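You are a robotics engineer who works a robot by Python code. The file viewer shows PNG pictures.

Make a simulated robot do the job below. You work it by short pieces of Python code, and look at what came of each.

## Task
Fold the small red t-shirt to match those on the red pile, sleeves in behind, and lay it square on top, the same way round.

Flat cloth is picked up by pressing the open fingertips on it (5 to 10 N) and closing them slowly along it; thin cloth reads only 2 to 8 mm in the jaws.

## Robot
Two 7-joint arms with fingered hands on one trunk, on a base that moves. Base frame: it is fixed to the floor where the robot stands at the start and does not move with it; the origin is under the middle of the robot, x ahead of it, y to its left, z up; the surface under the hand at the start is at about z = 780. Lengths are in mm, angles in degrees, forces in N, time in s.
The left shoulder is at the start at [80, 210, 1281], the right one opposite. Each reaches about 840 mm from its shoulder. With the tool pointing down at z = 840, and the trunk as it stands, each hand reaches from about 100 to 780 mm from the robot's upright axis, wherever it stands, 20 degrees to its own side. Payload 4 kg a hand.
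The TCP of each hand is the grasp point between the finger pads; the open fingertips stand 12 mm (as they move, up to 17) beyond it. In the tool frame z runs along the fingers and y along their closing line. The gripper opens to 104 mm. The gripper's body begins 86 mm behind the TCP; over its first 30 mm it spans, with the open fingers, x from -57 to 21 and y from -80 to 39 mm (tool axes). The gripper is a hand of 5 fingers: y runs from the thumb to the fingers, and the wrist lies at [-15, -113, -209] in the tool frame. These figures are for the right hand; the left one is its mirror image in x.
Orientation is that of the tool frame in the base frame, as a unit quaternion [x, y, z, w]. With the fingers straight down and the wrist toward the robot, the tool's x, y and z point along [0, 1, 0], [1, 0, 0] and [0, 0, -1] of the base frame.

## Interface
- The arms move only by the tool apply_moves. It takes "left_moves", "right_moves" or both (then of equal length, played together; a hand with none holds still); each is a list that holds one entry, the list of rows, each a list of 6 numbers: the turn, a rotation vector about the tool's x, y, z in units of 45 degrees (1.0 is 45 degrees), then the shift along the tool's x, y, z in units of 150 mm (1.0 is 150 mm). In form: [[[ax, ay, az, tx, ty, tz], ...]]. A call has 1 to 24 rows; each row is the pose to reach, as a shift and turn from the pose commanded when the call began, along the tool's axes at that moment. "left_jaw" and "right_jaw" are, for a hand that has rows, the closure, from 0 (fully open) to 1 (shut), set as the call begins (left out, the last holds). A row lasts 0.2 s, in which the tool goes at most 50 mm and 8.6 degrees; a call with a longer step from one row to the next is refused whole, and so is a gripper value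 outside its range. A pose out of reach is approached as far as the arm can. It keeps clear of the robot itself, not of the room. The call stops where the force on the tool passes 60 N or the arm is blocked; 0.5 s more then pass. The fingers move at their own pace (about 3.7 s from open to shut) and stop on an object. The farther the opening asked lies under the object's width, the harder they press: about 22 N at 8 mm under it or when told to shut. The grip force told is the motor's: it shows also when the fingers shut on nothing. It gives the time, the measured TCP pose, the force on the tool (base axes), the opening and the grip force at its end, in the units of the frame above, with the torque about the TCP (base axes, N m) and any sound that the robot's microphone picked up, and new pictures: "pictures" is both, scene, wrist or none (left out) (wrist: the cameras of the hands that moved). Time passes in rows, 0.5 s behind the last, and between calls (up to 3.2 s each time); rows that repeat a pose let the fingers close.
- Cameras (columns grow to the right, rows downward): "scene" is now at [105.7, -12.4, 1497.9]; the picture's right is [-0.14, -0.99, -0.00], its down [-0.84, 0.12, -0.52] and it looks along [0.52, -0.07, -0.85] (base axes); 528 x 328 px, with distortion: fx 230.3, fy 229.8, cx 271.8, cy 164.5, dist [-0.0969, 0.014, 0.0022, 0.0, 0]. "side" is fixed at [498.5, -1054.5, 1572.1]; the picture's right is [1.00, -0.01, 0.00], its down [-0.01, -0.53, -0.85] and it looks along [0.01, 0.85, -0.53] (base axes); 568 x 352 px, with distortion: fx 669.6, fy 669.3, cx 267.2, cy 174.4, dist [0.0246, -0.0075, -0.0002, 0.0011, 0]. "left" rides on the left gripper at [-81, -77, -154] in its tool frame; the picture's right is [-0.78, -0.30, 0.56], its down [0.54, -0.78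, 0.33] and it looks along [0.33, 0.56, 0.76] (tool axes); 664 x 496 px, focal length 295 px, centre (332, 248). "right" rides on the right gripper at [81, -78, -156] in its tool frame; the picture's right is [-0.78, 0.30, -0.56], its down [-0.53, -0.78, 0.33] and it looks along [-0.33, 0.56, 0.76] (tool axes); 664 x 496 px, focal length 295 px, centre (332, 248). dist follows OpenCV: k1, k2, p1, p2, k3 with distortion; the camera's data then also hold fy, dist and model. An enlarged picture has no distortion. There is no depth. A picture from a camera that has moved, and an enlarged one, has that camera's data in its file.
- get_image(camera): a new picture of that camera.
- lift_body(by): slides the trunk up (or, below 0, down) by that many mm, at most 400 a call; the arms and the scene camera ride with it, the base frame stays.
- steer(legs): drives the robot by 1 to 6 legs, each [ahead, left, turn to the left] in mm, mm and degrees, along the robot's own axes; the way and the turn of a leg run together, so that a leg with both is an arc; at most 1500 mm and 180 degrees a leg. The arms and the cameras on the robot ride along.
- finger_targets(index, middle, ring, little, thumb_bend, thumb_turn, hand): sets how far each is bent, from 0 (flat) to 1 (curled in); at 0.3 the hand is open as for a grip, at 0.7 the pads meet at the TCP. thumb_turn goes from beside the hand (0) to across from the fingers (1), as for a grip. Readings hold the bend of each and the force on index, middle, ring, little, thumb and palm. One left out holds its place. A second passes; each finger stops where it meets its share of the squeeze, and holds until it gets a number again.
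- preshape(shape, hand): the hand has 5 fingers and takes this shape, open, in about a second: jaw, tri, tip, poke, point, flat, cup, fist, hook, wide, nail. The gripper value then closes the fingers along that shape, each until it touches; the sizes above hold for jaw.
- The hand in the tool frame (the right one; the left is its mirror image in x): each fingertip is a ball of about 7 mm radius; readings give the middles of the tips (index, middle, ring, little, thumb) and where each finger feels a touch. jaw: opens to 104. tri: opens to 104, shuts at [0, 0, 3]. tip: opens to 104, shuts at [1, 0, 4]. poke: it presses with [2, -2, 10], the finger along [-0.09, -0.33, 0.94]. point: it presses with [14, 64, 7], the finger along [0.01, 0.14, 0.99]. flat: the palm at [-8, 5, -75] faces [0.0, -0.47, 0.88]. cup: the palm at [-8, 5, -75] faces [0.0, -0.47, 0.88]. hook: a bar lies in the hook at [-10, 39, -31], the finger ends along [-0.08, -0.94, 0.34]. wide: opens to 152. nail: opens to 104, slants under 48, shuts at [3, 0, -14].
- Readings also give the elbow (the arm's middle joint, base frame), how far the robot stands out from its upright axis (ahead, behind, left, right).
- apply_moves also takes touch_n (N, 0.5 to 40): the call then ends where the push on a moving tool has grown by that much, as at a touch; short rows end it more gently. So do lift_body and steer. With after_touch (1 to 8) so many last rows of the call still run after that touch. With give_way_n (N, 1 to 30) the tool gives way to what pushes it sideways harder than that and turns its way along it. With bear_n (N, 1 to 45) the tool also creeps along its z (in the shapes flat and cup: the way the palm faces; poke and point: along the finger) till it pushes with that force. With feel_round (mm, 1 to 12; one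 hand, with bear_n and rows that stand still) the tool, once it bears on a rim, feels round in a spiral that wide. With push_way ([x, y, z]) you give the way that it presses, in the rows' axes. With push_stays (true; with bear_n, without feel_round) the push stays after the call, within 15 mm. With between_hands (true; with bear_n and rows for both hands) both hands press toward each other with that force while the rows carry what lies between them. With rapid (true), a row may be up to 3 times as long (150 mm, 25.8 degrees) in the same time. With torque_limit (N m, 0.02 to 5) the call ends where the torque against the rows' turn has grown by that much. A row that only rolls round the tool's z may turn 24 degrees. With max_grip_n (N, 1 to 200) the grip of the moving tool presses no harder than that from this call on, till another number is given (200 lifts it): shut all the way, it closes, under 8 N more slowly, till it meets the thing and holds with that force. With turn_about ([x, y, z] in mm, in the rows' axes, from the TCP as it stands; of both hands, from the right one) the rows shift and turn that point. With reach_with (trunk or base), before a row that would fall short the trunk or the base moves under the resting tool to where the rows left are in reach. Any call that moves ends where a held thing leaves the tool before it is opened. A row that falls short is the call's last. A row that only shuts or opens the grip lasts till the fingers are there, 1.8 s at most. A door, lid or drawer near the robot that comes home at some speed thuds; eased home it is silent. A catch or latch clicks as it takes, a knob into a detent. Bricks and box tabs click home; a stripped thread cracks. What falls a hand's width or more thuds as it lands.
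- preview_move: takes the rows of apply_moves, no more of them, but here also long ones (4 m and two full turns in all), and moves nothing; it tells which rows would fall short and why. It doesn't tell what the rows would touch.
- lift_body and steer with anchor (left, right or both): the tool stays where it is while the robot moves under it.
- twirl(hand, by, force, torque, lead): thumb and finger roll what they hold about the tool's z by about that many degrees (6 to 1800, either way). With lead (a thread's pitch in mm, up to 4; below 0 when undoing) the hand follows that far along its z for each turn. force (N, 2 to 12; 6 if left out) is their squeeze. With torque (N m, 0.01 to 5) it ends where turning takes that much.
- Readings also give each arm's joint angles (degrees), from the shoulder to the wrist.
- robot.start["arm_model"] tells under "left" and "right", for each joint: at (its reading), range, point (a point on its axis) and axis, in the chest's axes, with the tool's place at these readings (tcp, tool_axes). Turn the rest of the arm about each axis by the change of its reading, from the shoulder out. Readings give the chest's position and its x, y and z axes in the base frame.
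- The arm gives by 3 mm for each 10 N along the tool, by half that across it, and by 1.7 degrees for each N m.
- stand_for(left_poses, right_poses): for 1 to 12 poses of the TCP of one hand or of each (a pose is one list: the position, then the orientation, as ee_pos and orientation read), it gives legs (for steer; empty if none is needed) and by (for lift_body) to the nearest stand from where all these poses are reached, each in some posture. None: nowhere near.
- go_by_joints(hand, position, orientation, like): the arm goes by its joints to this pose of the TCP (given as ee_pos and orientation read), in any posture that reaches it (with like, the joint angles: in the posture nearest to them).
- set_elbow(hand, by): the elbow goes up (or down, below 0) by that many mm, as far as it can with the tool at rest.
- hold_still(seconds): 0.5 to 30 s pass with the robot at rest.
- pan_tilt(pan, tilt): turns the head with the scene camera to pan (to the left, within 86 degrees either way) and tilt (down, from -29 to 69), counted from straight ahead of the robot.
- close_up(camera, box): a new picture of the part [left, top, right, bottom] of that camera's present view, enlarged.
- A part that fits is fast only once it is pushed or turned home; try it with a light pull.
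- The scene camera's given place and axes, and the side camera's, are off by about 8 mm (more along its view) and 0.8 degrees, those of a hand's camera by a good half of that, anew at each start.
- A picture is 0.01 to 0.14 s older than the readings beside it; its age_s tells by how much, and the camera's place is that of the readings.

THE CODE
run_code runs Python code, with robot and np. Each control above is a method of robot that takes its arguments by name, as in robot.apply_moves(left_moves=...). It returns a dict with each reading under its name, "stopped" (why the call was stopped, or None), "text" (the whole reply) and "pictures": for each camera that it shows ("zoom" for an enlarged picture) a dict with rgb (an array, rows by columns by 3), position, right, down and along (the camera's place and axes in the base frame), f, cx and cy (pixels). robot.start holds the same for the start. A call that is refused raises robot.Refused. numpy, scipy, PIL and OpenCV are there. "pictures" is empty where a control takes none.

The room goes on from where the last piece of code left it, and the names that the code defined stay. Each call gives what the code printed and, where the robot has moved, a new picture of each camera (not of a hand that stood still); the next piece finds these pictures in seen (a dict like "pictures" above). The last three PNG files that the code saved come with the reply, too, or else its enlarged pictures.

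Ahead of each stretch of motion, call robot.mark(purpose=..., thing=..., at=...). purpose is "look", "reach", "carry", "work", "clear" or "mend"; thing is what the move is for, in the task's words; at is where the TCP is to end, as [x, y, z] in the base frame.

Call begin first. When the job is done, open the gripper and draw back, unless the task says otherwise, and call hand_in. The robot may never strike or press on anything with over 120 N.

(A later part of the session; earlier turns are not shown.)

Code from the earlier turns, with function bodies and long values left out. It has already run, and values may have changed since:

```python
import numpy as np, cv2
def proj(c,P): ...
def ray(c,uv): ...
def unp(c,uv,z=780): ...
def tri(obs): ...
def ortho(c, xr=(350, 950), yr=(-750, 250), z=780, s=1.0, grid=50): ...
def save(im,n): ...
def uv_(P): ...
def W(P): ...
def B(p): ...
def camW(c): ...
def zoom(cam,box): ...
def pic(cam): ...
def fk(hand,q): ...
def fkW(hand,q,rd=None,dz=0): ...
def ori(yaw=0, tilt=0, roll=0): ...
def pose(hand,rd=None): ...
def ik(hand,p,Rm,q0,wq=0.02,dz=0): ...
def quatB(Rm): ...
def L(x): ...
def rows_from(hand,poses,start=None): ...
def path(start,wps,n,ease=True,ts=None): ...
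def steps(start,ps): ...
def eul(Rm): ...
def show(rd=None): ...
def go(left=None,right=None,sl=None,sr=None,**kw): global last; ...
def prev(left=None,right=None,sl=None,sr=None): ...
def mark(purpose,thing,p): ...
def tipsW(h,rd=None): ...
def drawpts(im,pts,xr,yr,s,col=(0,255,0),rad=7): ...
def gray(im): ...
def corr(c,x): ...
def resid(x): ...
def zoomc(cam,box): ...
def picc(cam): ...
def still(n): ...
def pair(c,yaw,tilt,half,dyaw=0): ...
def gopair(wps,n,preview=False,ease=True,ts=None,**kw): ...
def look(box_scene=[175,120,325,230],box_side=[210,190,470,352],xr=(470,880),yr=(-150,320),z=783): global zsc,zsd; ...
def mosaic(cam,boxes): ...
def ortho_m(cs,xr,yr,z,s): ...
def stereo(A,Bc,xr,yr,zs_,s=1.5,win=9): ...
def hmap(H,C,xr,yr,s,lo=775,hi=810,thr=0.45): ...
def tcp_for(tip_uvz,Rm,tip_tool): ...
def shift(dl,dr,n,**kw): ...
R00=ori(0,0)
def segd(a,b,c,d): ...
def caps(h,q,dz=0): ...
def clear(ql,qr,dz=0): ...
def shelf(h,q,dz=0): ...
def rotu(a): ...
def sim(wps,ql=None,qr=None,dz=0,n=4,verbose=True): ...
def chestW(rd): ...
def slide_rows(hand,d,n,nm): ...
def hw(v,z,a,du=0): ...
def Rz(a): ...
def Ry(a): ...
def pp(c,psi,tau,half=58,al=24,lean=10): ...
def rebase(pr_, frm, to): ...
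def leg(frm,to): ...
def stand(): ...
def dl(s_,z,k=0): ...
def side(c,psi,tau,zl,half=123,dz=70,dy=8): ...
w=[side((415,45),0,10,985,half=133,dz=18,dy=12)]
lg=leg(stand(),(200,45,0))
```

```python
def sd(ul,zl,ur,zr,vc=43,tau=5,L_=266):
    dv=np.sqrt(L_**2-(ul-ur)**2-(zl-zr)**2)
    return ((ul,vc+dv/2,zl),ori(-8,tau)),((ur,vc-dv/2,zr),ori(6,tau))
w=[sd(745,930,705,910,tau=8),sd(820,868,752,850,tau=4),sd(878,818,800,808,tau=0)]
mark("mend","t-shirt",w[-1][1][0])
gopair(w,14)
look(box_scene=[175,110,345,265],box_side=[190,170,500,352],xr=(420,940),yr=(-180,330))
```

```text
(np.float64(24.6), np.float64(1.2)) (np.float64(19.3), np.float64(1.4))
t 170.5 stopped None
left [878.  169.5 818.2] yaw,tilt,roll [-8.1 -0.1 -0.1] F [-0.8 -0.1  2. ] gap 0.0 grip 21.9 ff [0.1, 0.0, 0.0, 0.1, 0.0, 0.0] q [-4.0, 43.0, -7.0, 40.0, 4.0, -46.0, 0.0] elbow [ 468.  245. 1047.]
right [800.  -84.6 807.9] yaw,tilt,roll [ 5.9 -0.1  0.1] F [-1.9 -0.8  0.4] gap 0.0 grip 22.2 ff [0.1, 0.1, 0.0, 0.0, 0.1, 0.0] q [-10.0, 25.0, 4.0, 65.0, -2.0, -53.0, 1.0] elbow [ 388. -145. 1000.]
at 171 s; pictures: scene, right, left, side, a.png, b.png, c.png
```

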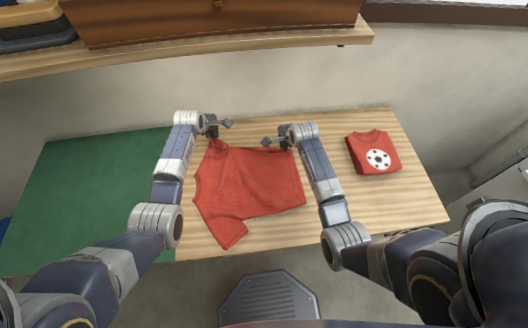

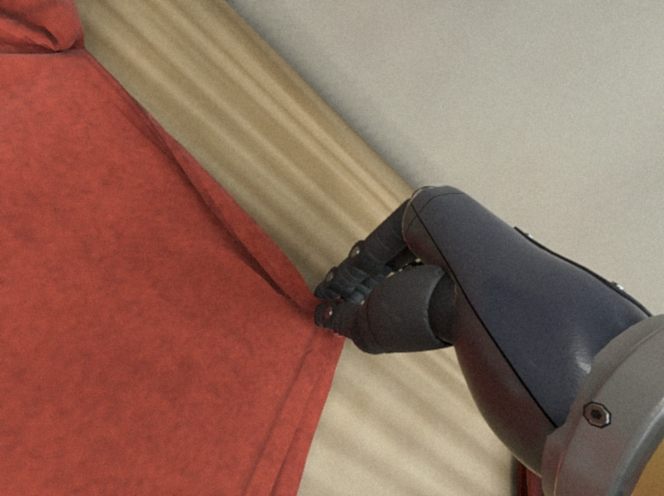

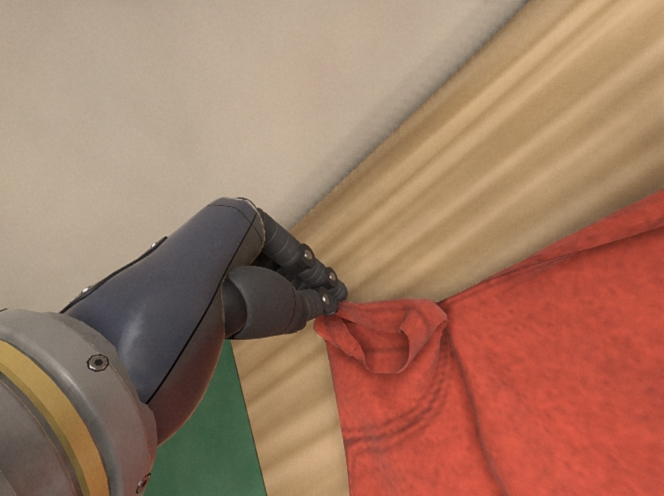

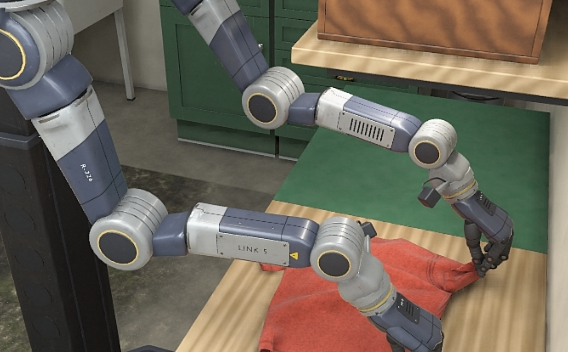

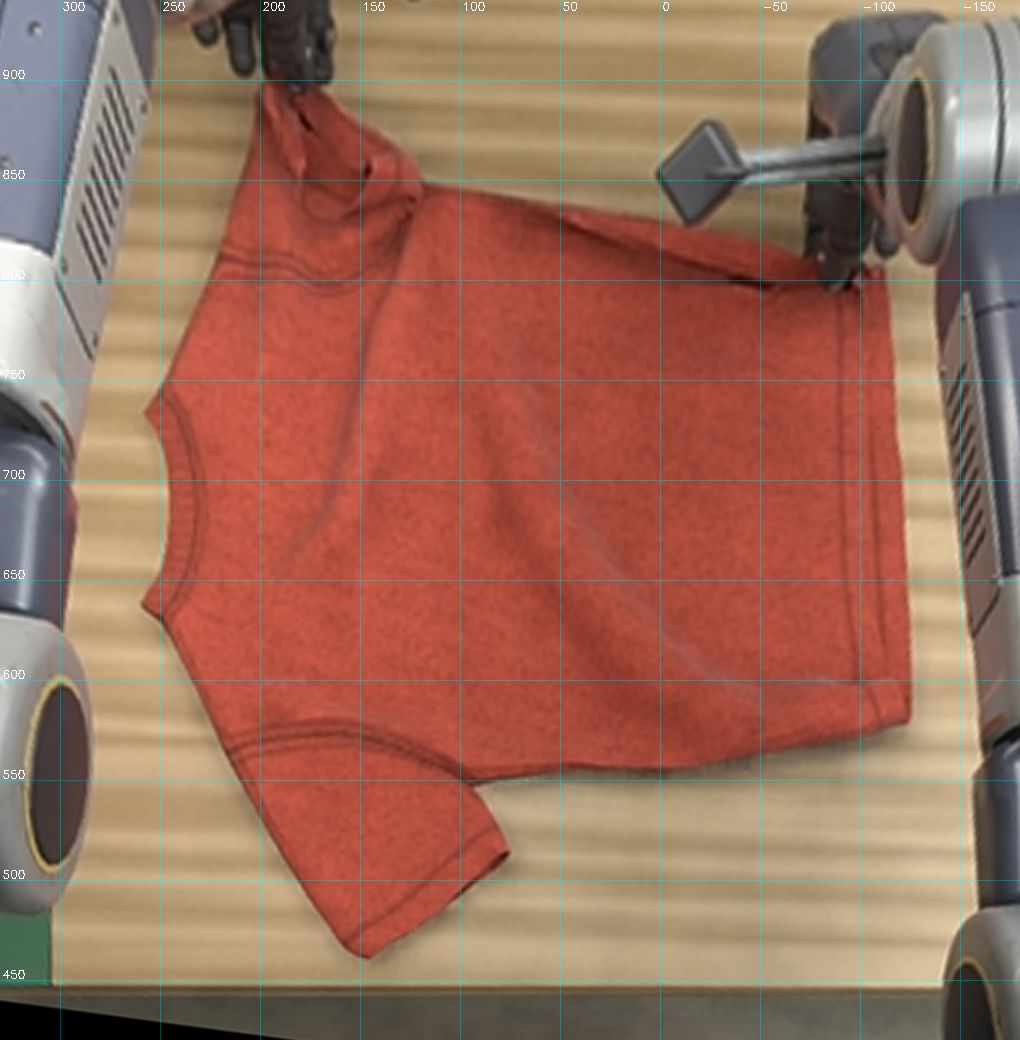

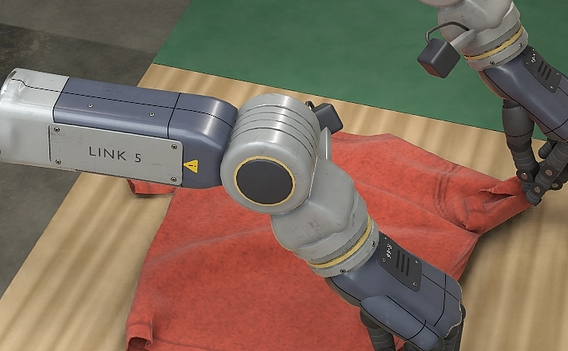

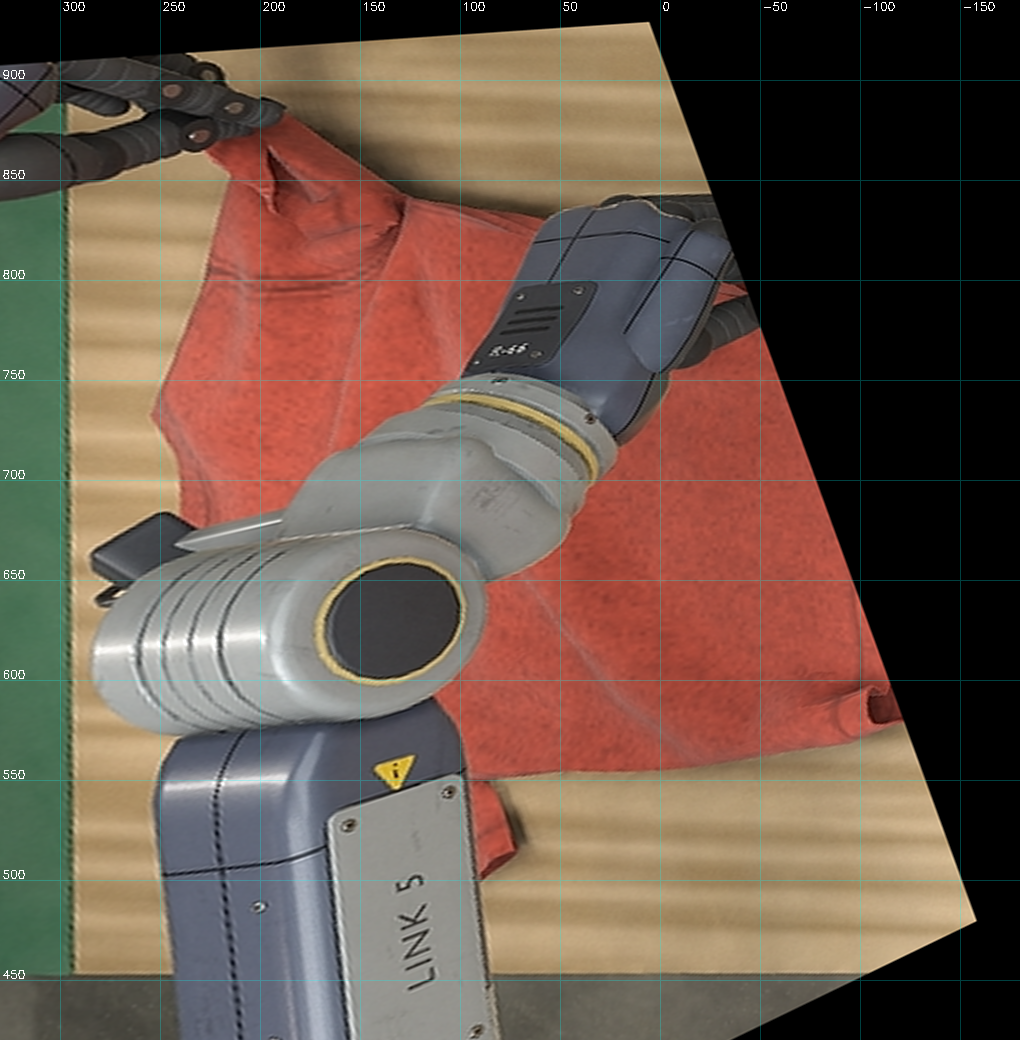

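```python
mark("mend","t-shirt",pose('right')[0]+[2,-30,0])
shift([4,-24,-4],[2,-30,-3],5)
look(box_scene=[175,110,345,265],box_side=[190,170,500,352],xr=(420,940),yr=(-180,330))
```

```text
(np.float64(6.1), np.float64(0.0)) (np.float64(7.5), np.float64(0.0))
t 172.4 stopped None
left [882.2 145.5 813.9] yaw,tilt,roll [-8.  -0.1 -0.1] F [-0.1 -0.3  2.2] gap 0.0 grip 22.1 ff [0.0, 0.0, 0.1, 0.1, 0.0, 0.1] q [-7.0, 45.0, -7.0, 36.0, 3.0, -44.0, 4.0] elbow [ 475.  235. 1054.]
right [ 801.8 -114.7  804.6] yaw,tilt,roll [ 5.9 -0.1  0.1] F [-2.8 -0.5 -0.1] gap 0.0 grip 22.1 ff [0.0, 0.0, 0.0, 0.0, 0.1, 0.0] q [-6.0, 25.0, 5.0, 65.0, 1.0, -52.0, -5.0] elbow [ 388. -151. 1000.]
at 173 s; pictures: scene, right, left, side, a.png, b.png, c.png
```

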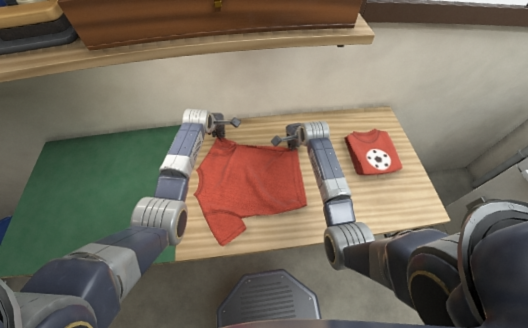

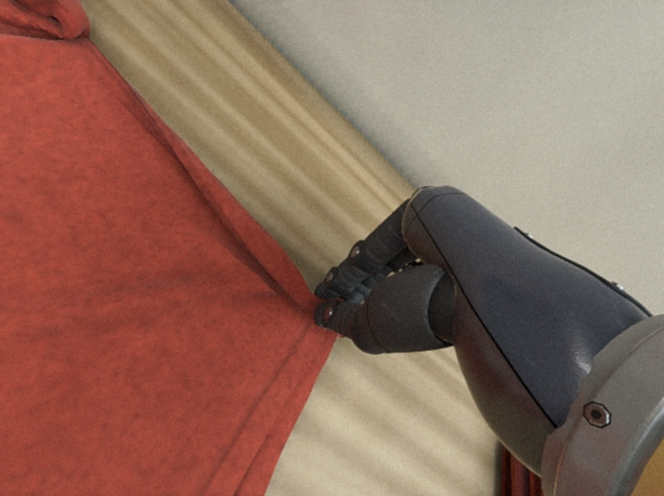

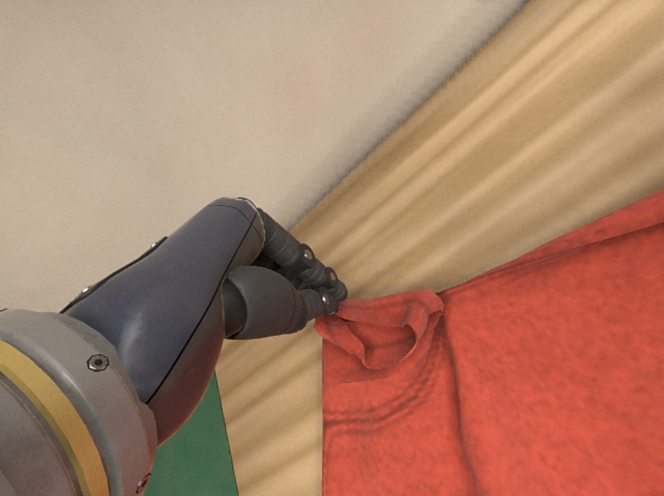

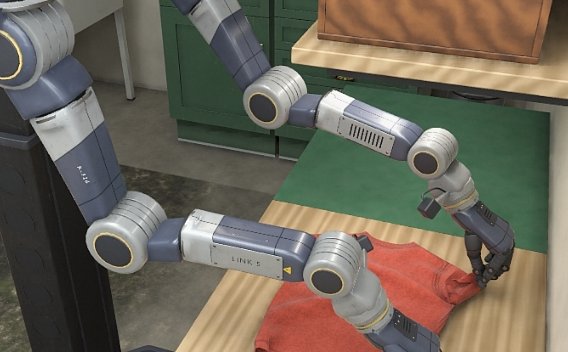

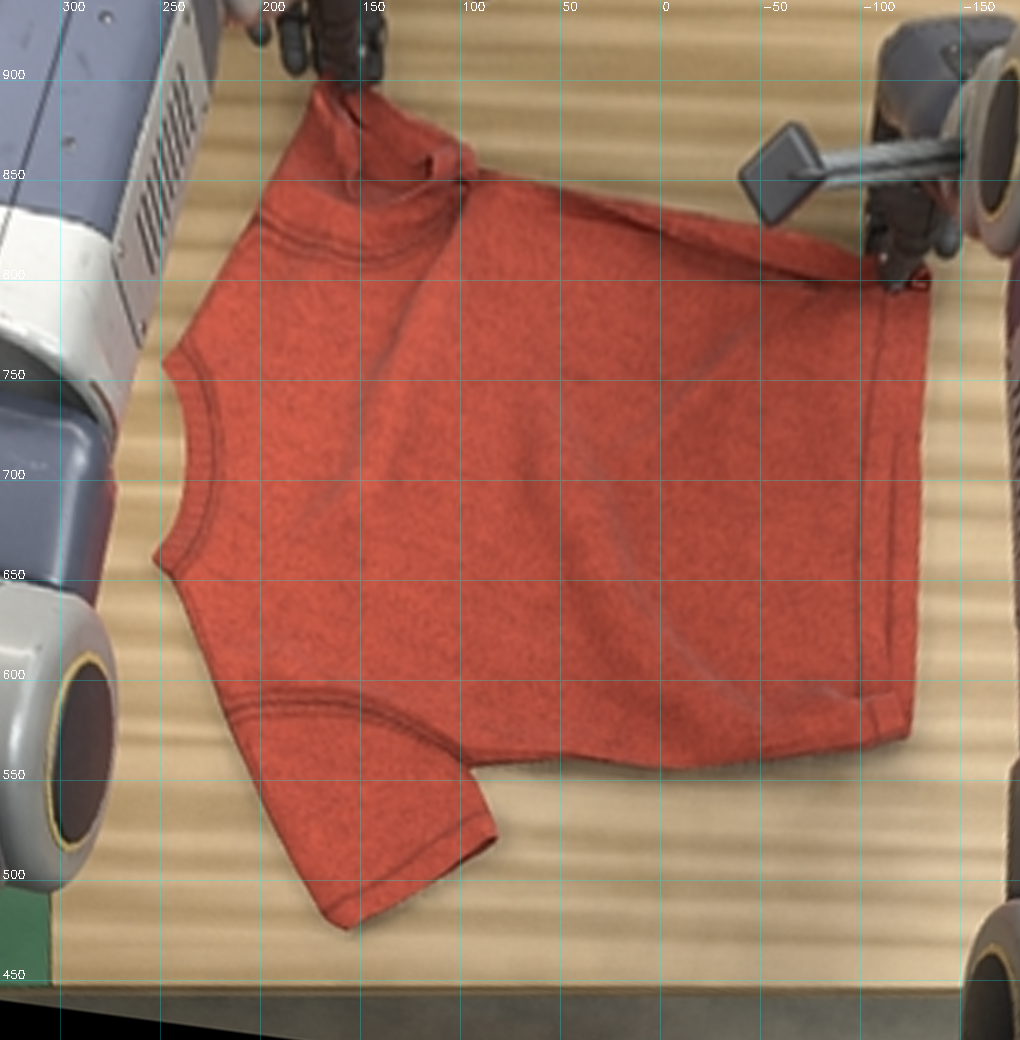

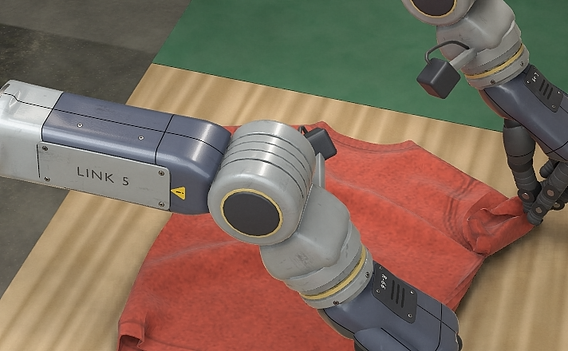

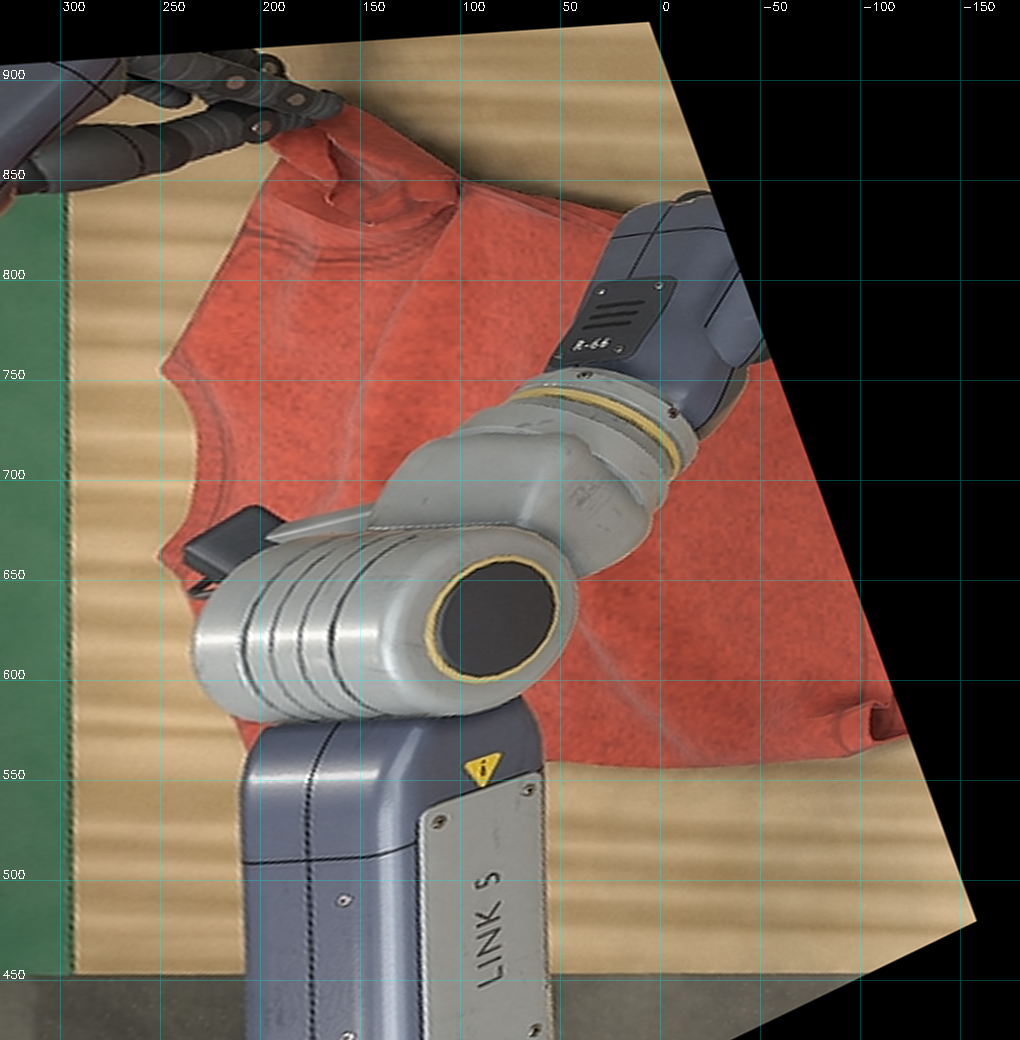

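```python
LW=[(868,146,850),(830,148,880),(782,150,885),(744,151,862),(722,152,828)]; RWp=[(797,-114,824),(783,-114,835),(768,-113,835),(754,-113,825),(745,-112,809)]
w=[((a,ori(-8+5*f,38*f)),(b,ori(6-6*f,38*f))) for a,b,f in zip(LW,RWp,(.2,.42,.64,.84,1))]
mark("work","far sleeve and side of the t-shirt",LW[-1])
gopair(w,15,ts=[.2,.42,.64,.84,1])
look(box_scene=[175,110,345,265],box_side=[190,170,500,352],xr=(450,860),yr=(-180,300))
```

```text
(np.float64(18.8), np.float64(3.2)) (np.float64(6.9), np.float64(3.2))
t 177.8 stopped None
left [721.8 152.4 827.2] yaw,tilt,roll [-3.  38.1 -0.1] F [ 1.2 -1.5  5.4] gap 0.0 grip 22.4 ff [0.0, 0.1, 0.0, 0.0, 0.1, 0.0] q [-5.0, -7.0, -12.0, 81.0, -94.0, -13.0, 96.0] elbow [222. 264. 985.]
right [ 744.8 -111.8  809. ] yaw,tilt,roll [ 0.3 37.8 -0.1] F [-1.5 -1.1  0.2] gap 0.0 grip 22.1 ff [0.0, 0.0, 0.0, 0.1, 0.0, 0.1] q [66.0, -11.0, -59.0, 76.0, -44.0, 6.0, 32.0] elbow [ 237. -109.  988.]
at 178 s; pictures: scene, right, left, side, a.png, b.png, c.png
```

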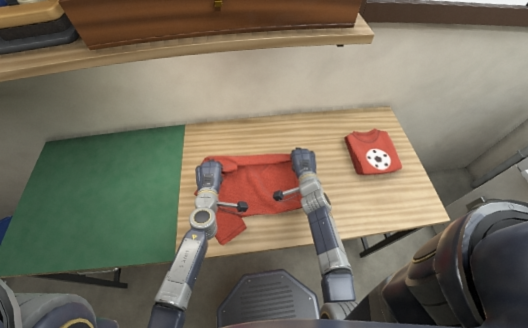

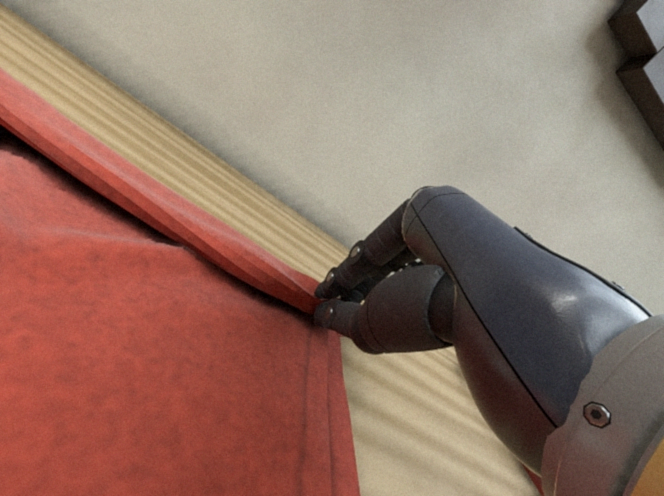

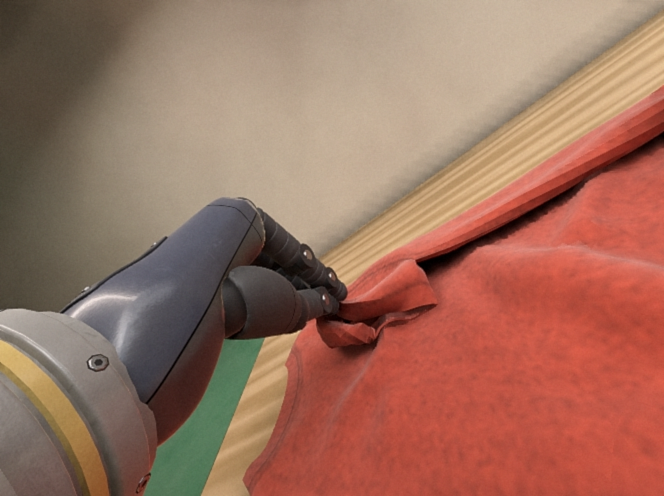

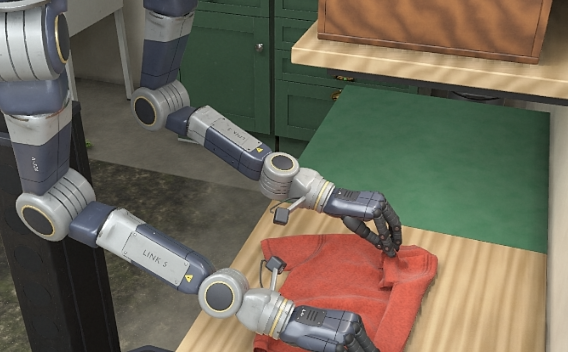

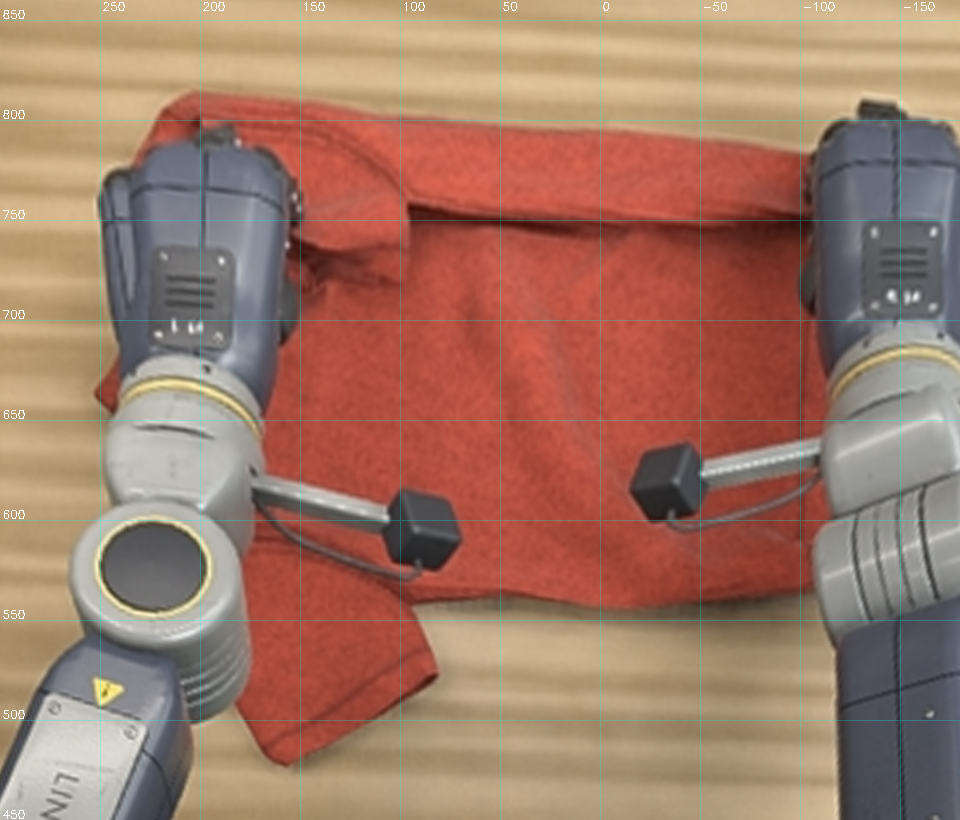

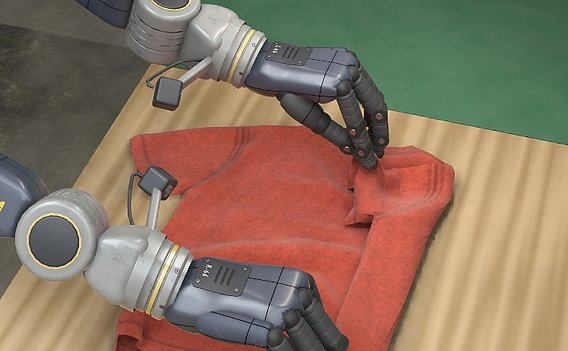

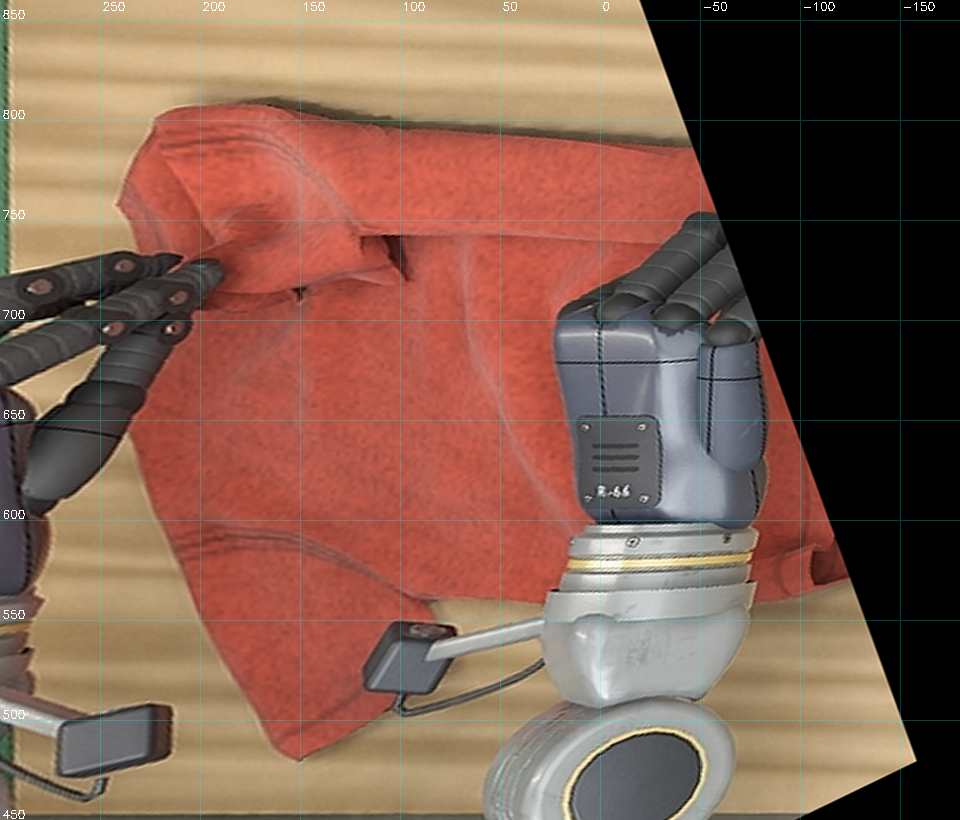

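```python
mark("work","far sleeve and side of the t-shirt",(696,152,818))
shift([-26,0,-9],[-7,0,-2],4)
zsd=zoomc('side',[330,200,470,352]); zsc=zoomc('scene',[185,135,325,195])
save(np.vstack([ortho(zsc,(700,840),(-180,300),z=788,s=2),ortho(zsd,(700,840),(-180,300),z=788,s=2)]),'a.png')
```

```text
(np.float64(8.2), np.float64(0.0)) (np.float64(2.2), np.float64(0.0))
t 179.5 stopped None
left [695.2 152.6 818.7] yaw,tilt,roll [-3.  38.1 -0.1] F [ 1.1 -1.6  2.4] gap 0.0 grip 22.0 ff [0.0, 0.0, 0.0, 0.1, 0.0, 0.0] q [-8.0, -12.0, -10.0, 83.0, -104.0, -15.0, 106.0] elbow [201. 270. 990.]
right [ 738.1 -112.4  807.2] yaw,tilt,roll [ 0.1 37.8 -0.1] F [-1.4 -3.4  1.4] gap 0.0 grip 22.5 ff [0.1, 0.1, 0.1, 0.1, 0.0, 0.0] q [62.0, -12.0, -55.0, 76.0, -45.0, 6.0, 33.0] elbow [ 232. -107.  989.]
at 180 s; pictures: scene, right, left, side, a.png
```

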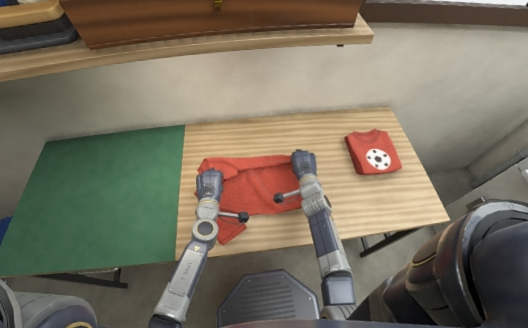

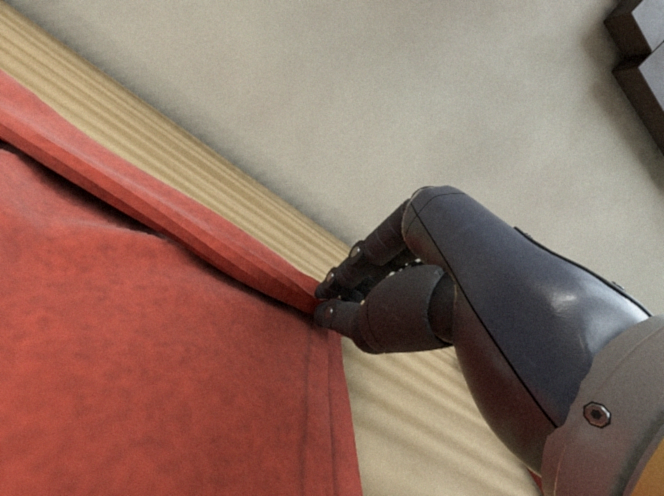

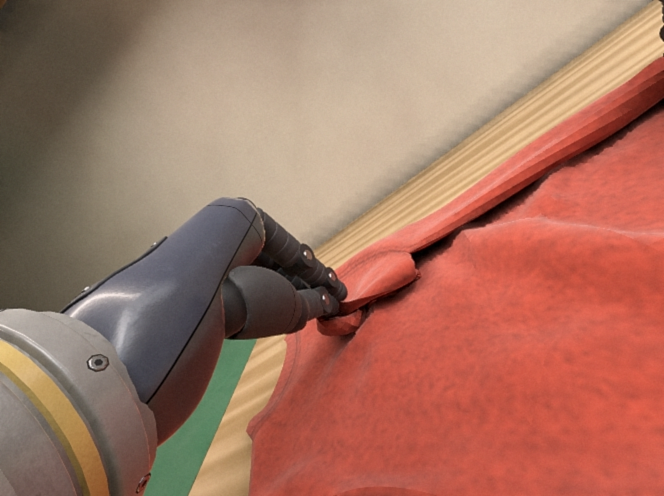

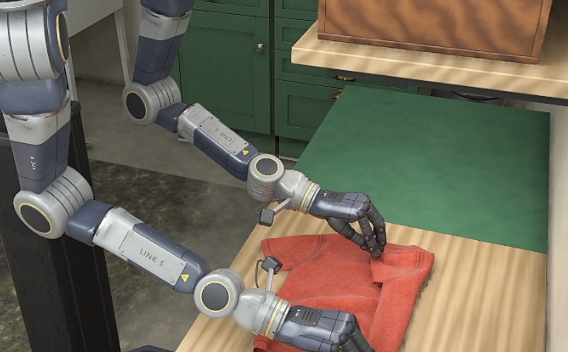

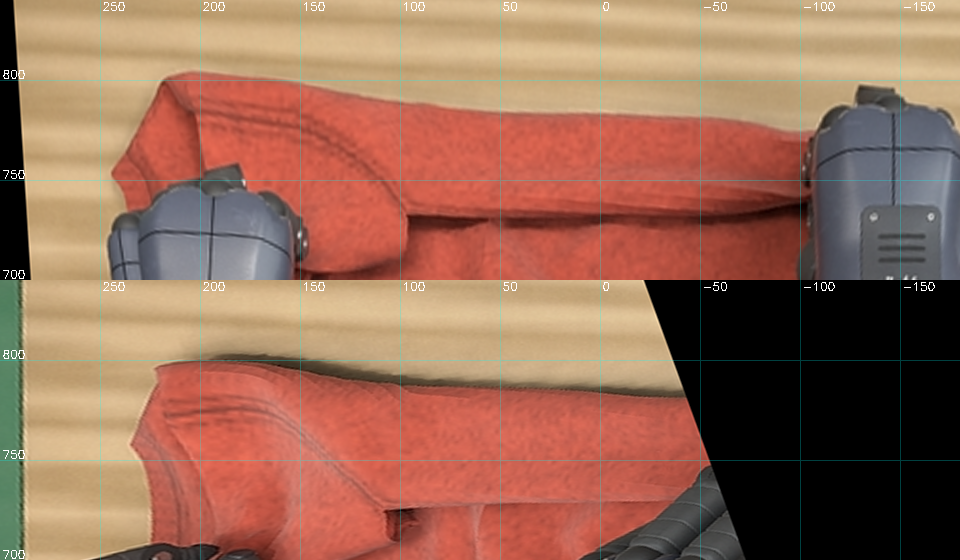

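```python
pl0,_=pose('left'); pr0,_=pose('right')
w=[((pl0+[-2,0,0],ori(-3,30)),(pr0+[-2,0,1],ori(0,30))),((pl0+[-18,0,4],ori(-3,15)),(pr0+[-16,0,6],ori(0,15))),((pl0+[-45,0,26],ori(-2,5)),(pr0+[-40,0,32],ori(0,5))),(((505,150,838),R00),((585,-102,838),R00))]
mark("reach","near sleeve and side of the t-shirt",(505,150,838))
gopair(w,16,ts=[3/16,6/16,9/16,1],ease=False,left_jaw=0.66,right_jaw=0.66)
look(box_scene=[175,110,345,265],box_side=[190,170,500,352],xr=(450,860),yr=(-180,300))
```

```text
(np.float64(28.0), np.float64(5.6)) (np.float64(21.2), np.float64(5.6))
t 183.3 stopped None
left [505.7 149.7 838.8] yaw,tilt,roll [-0.1 -0.2 -0.1] F [ 0.1 -0.8  2.4] gap 35.6 grip 0.0 ff [0.1, 0.1, 0.0, 0.0, 0.0, 0.2] q [-14.0, -29.0, -15.0, 118.0, -26.0, -58.0, 32.0] elbow [ 123.  298. 1026.]
right [ 584.7 -101.9  837.8] yaw,tilt,roll [-0.   0.3 -0.1] F [ 0.1 -0.9 -2. ] gap 36.7 grip 0.1 ff [0.0, 0.0, 0.0, 0.0, 0.1, 0.0] q [19.0, -18.0, -25.0, 112.0, -11.0, -58.0, 5.0] elbow [ 172. -136. 1001.]
at 183 s; pictures: scene, right, left, side, a.png, b.png, c.png
```

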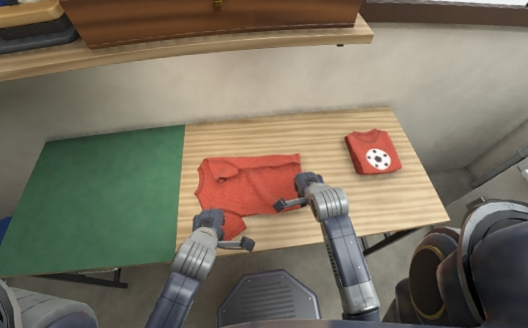

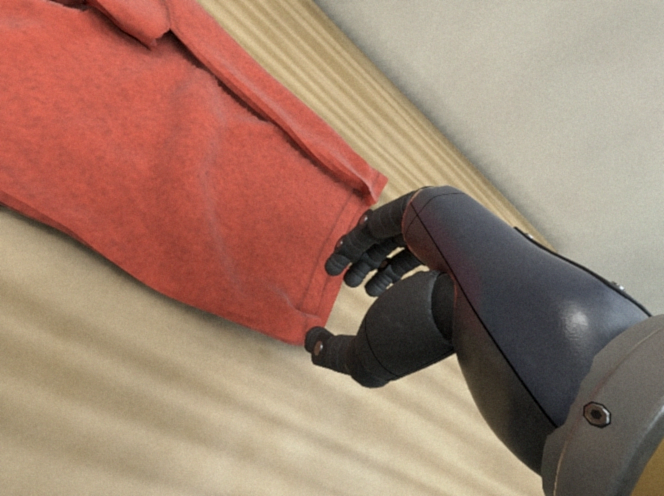

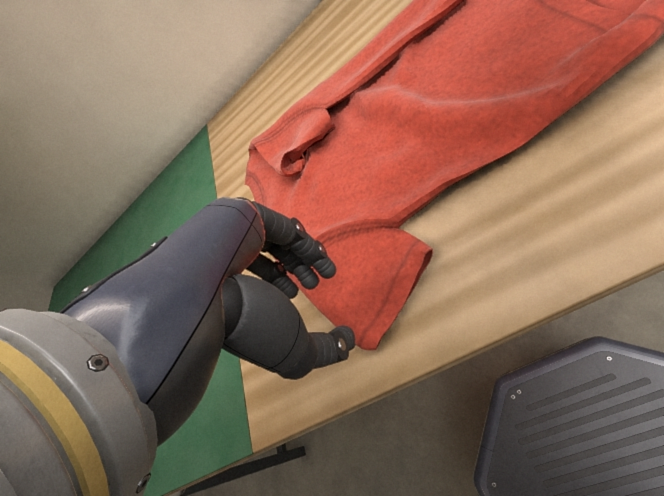

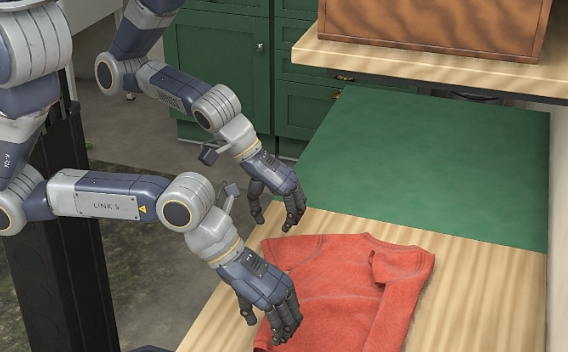

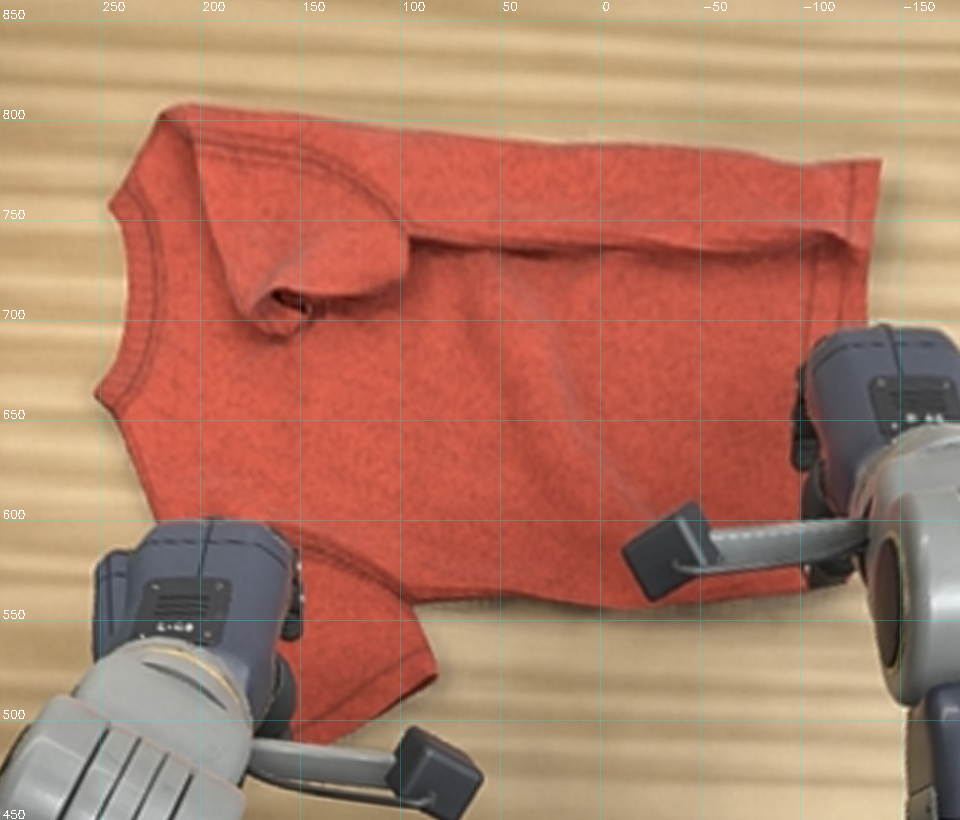

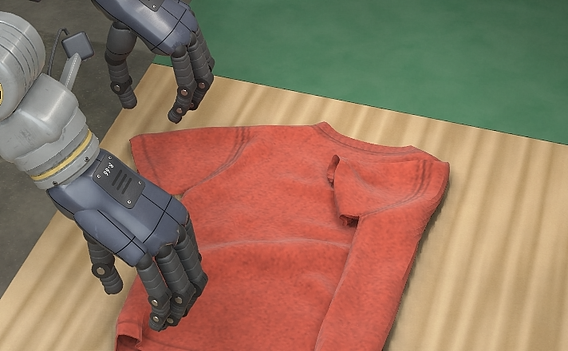

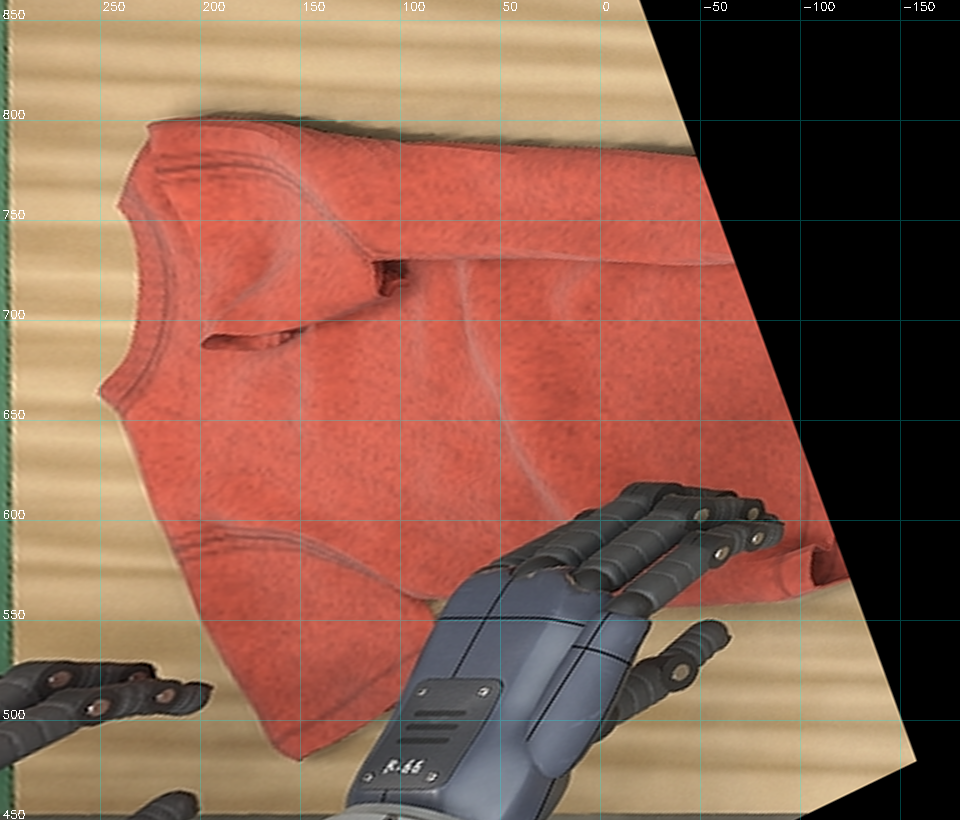

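```python
zr_=zoomc('right',[220,260,370,372]); save(zr_['rgb'],'a.png')
zs_=zoomc('side',[240,310,300,352]); save(zs_['rgb'],'b.png')
xr,yr=(460,640),(-150,220)
save(np.vstack([drawpts(ortho(picc('left'),xr,yr,z=782,s=2.5,grid=25),tipsW('left'),xr,yr,2.5),drawpts(ortho(picc('right'),xr,yr,z=786,s=2.5,grid=25),tipsW('right'),xr,yr,2.5)]),'c.png')
```

```text
at 183 s; pictures: a.png, b.png, c.png
```

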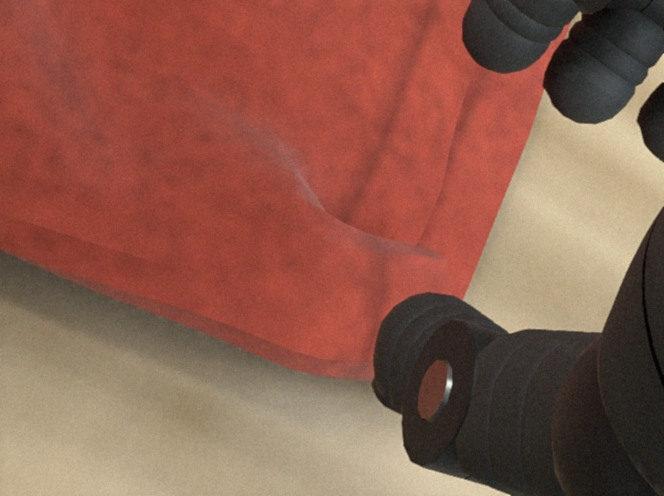

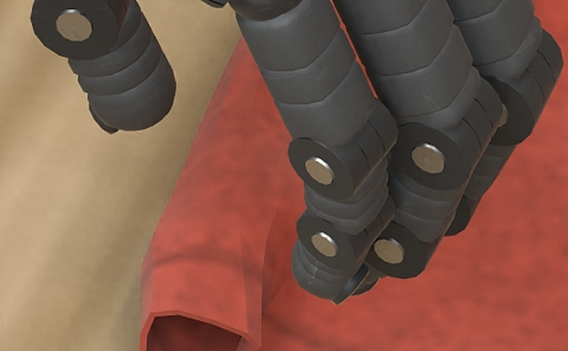

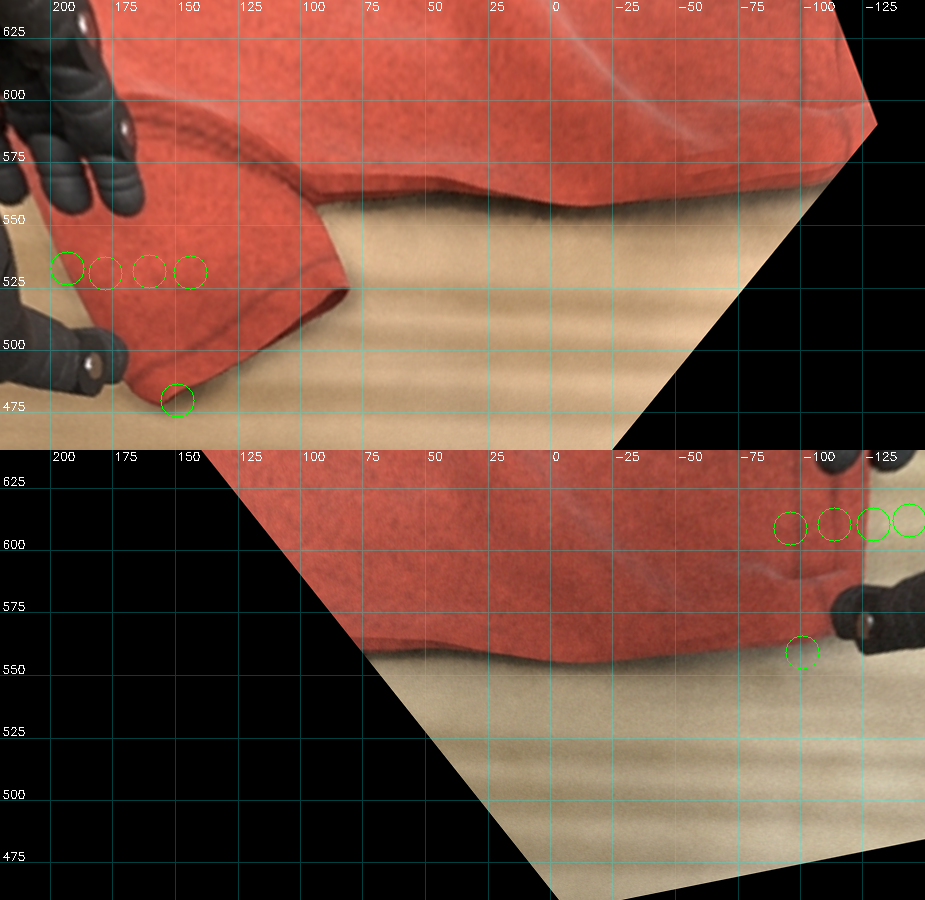

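```python
za=zoomc('left',[240,85,370,185]); zb=zoomc('side',[350,230,445,295]); zc=zoomc('scene',[195,150,255,190])
```

```text
at 183 s; pictures: 256_zoom.png, 257_zoom.png, 258_zoom.png
```

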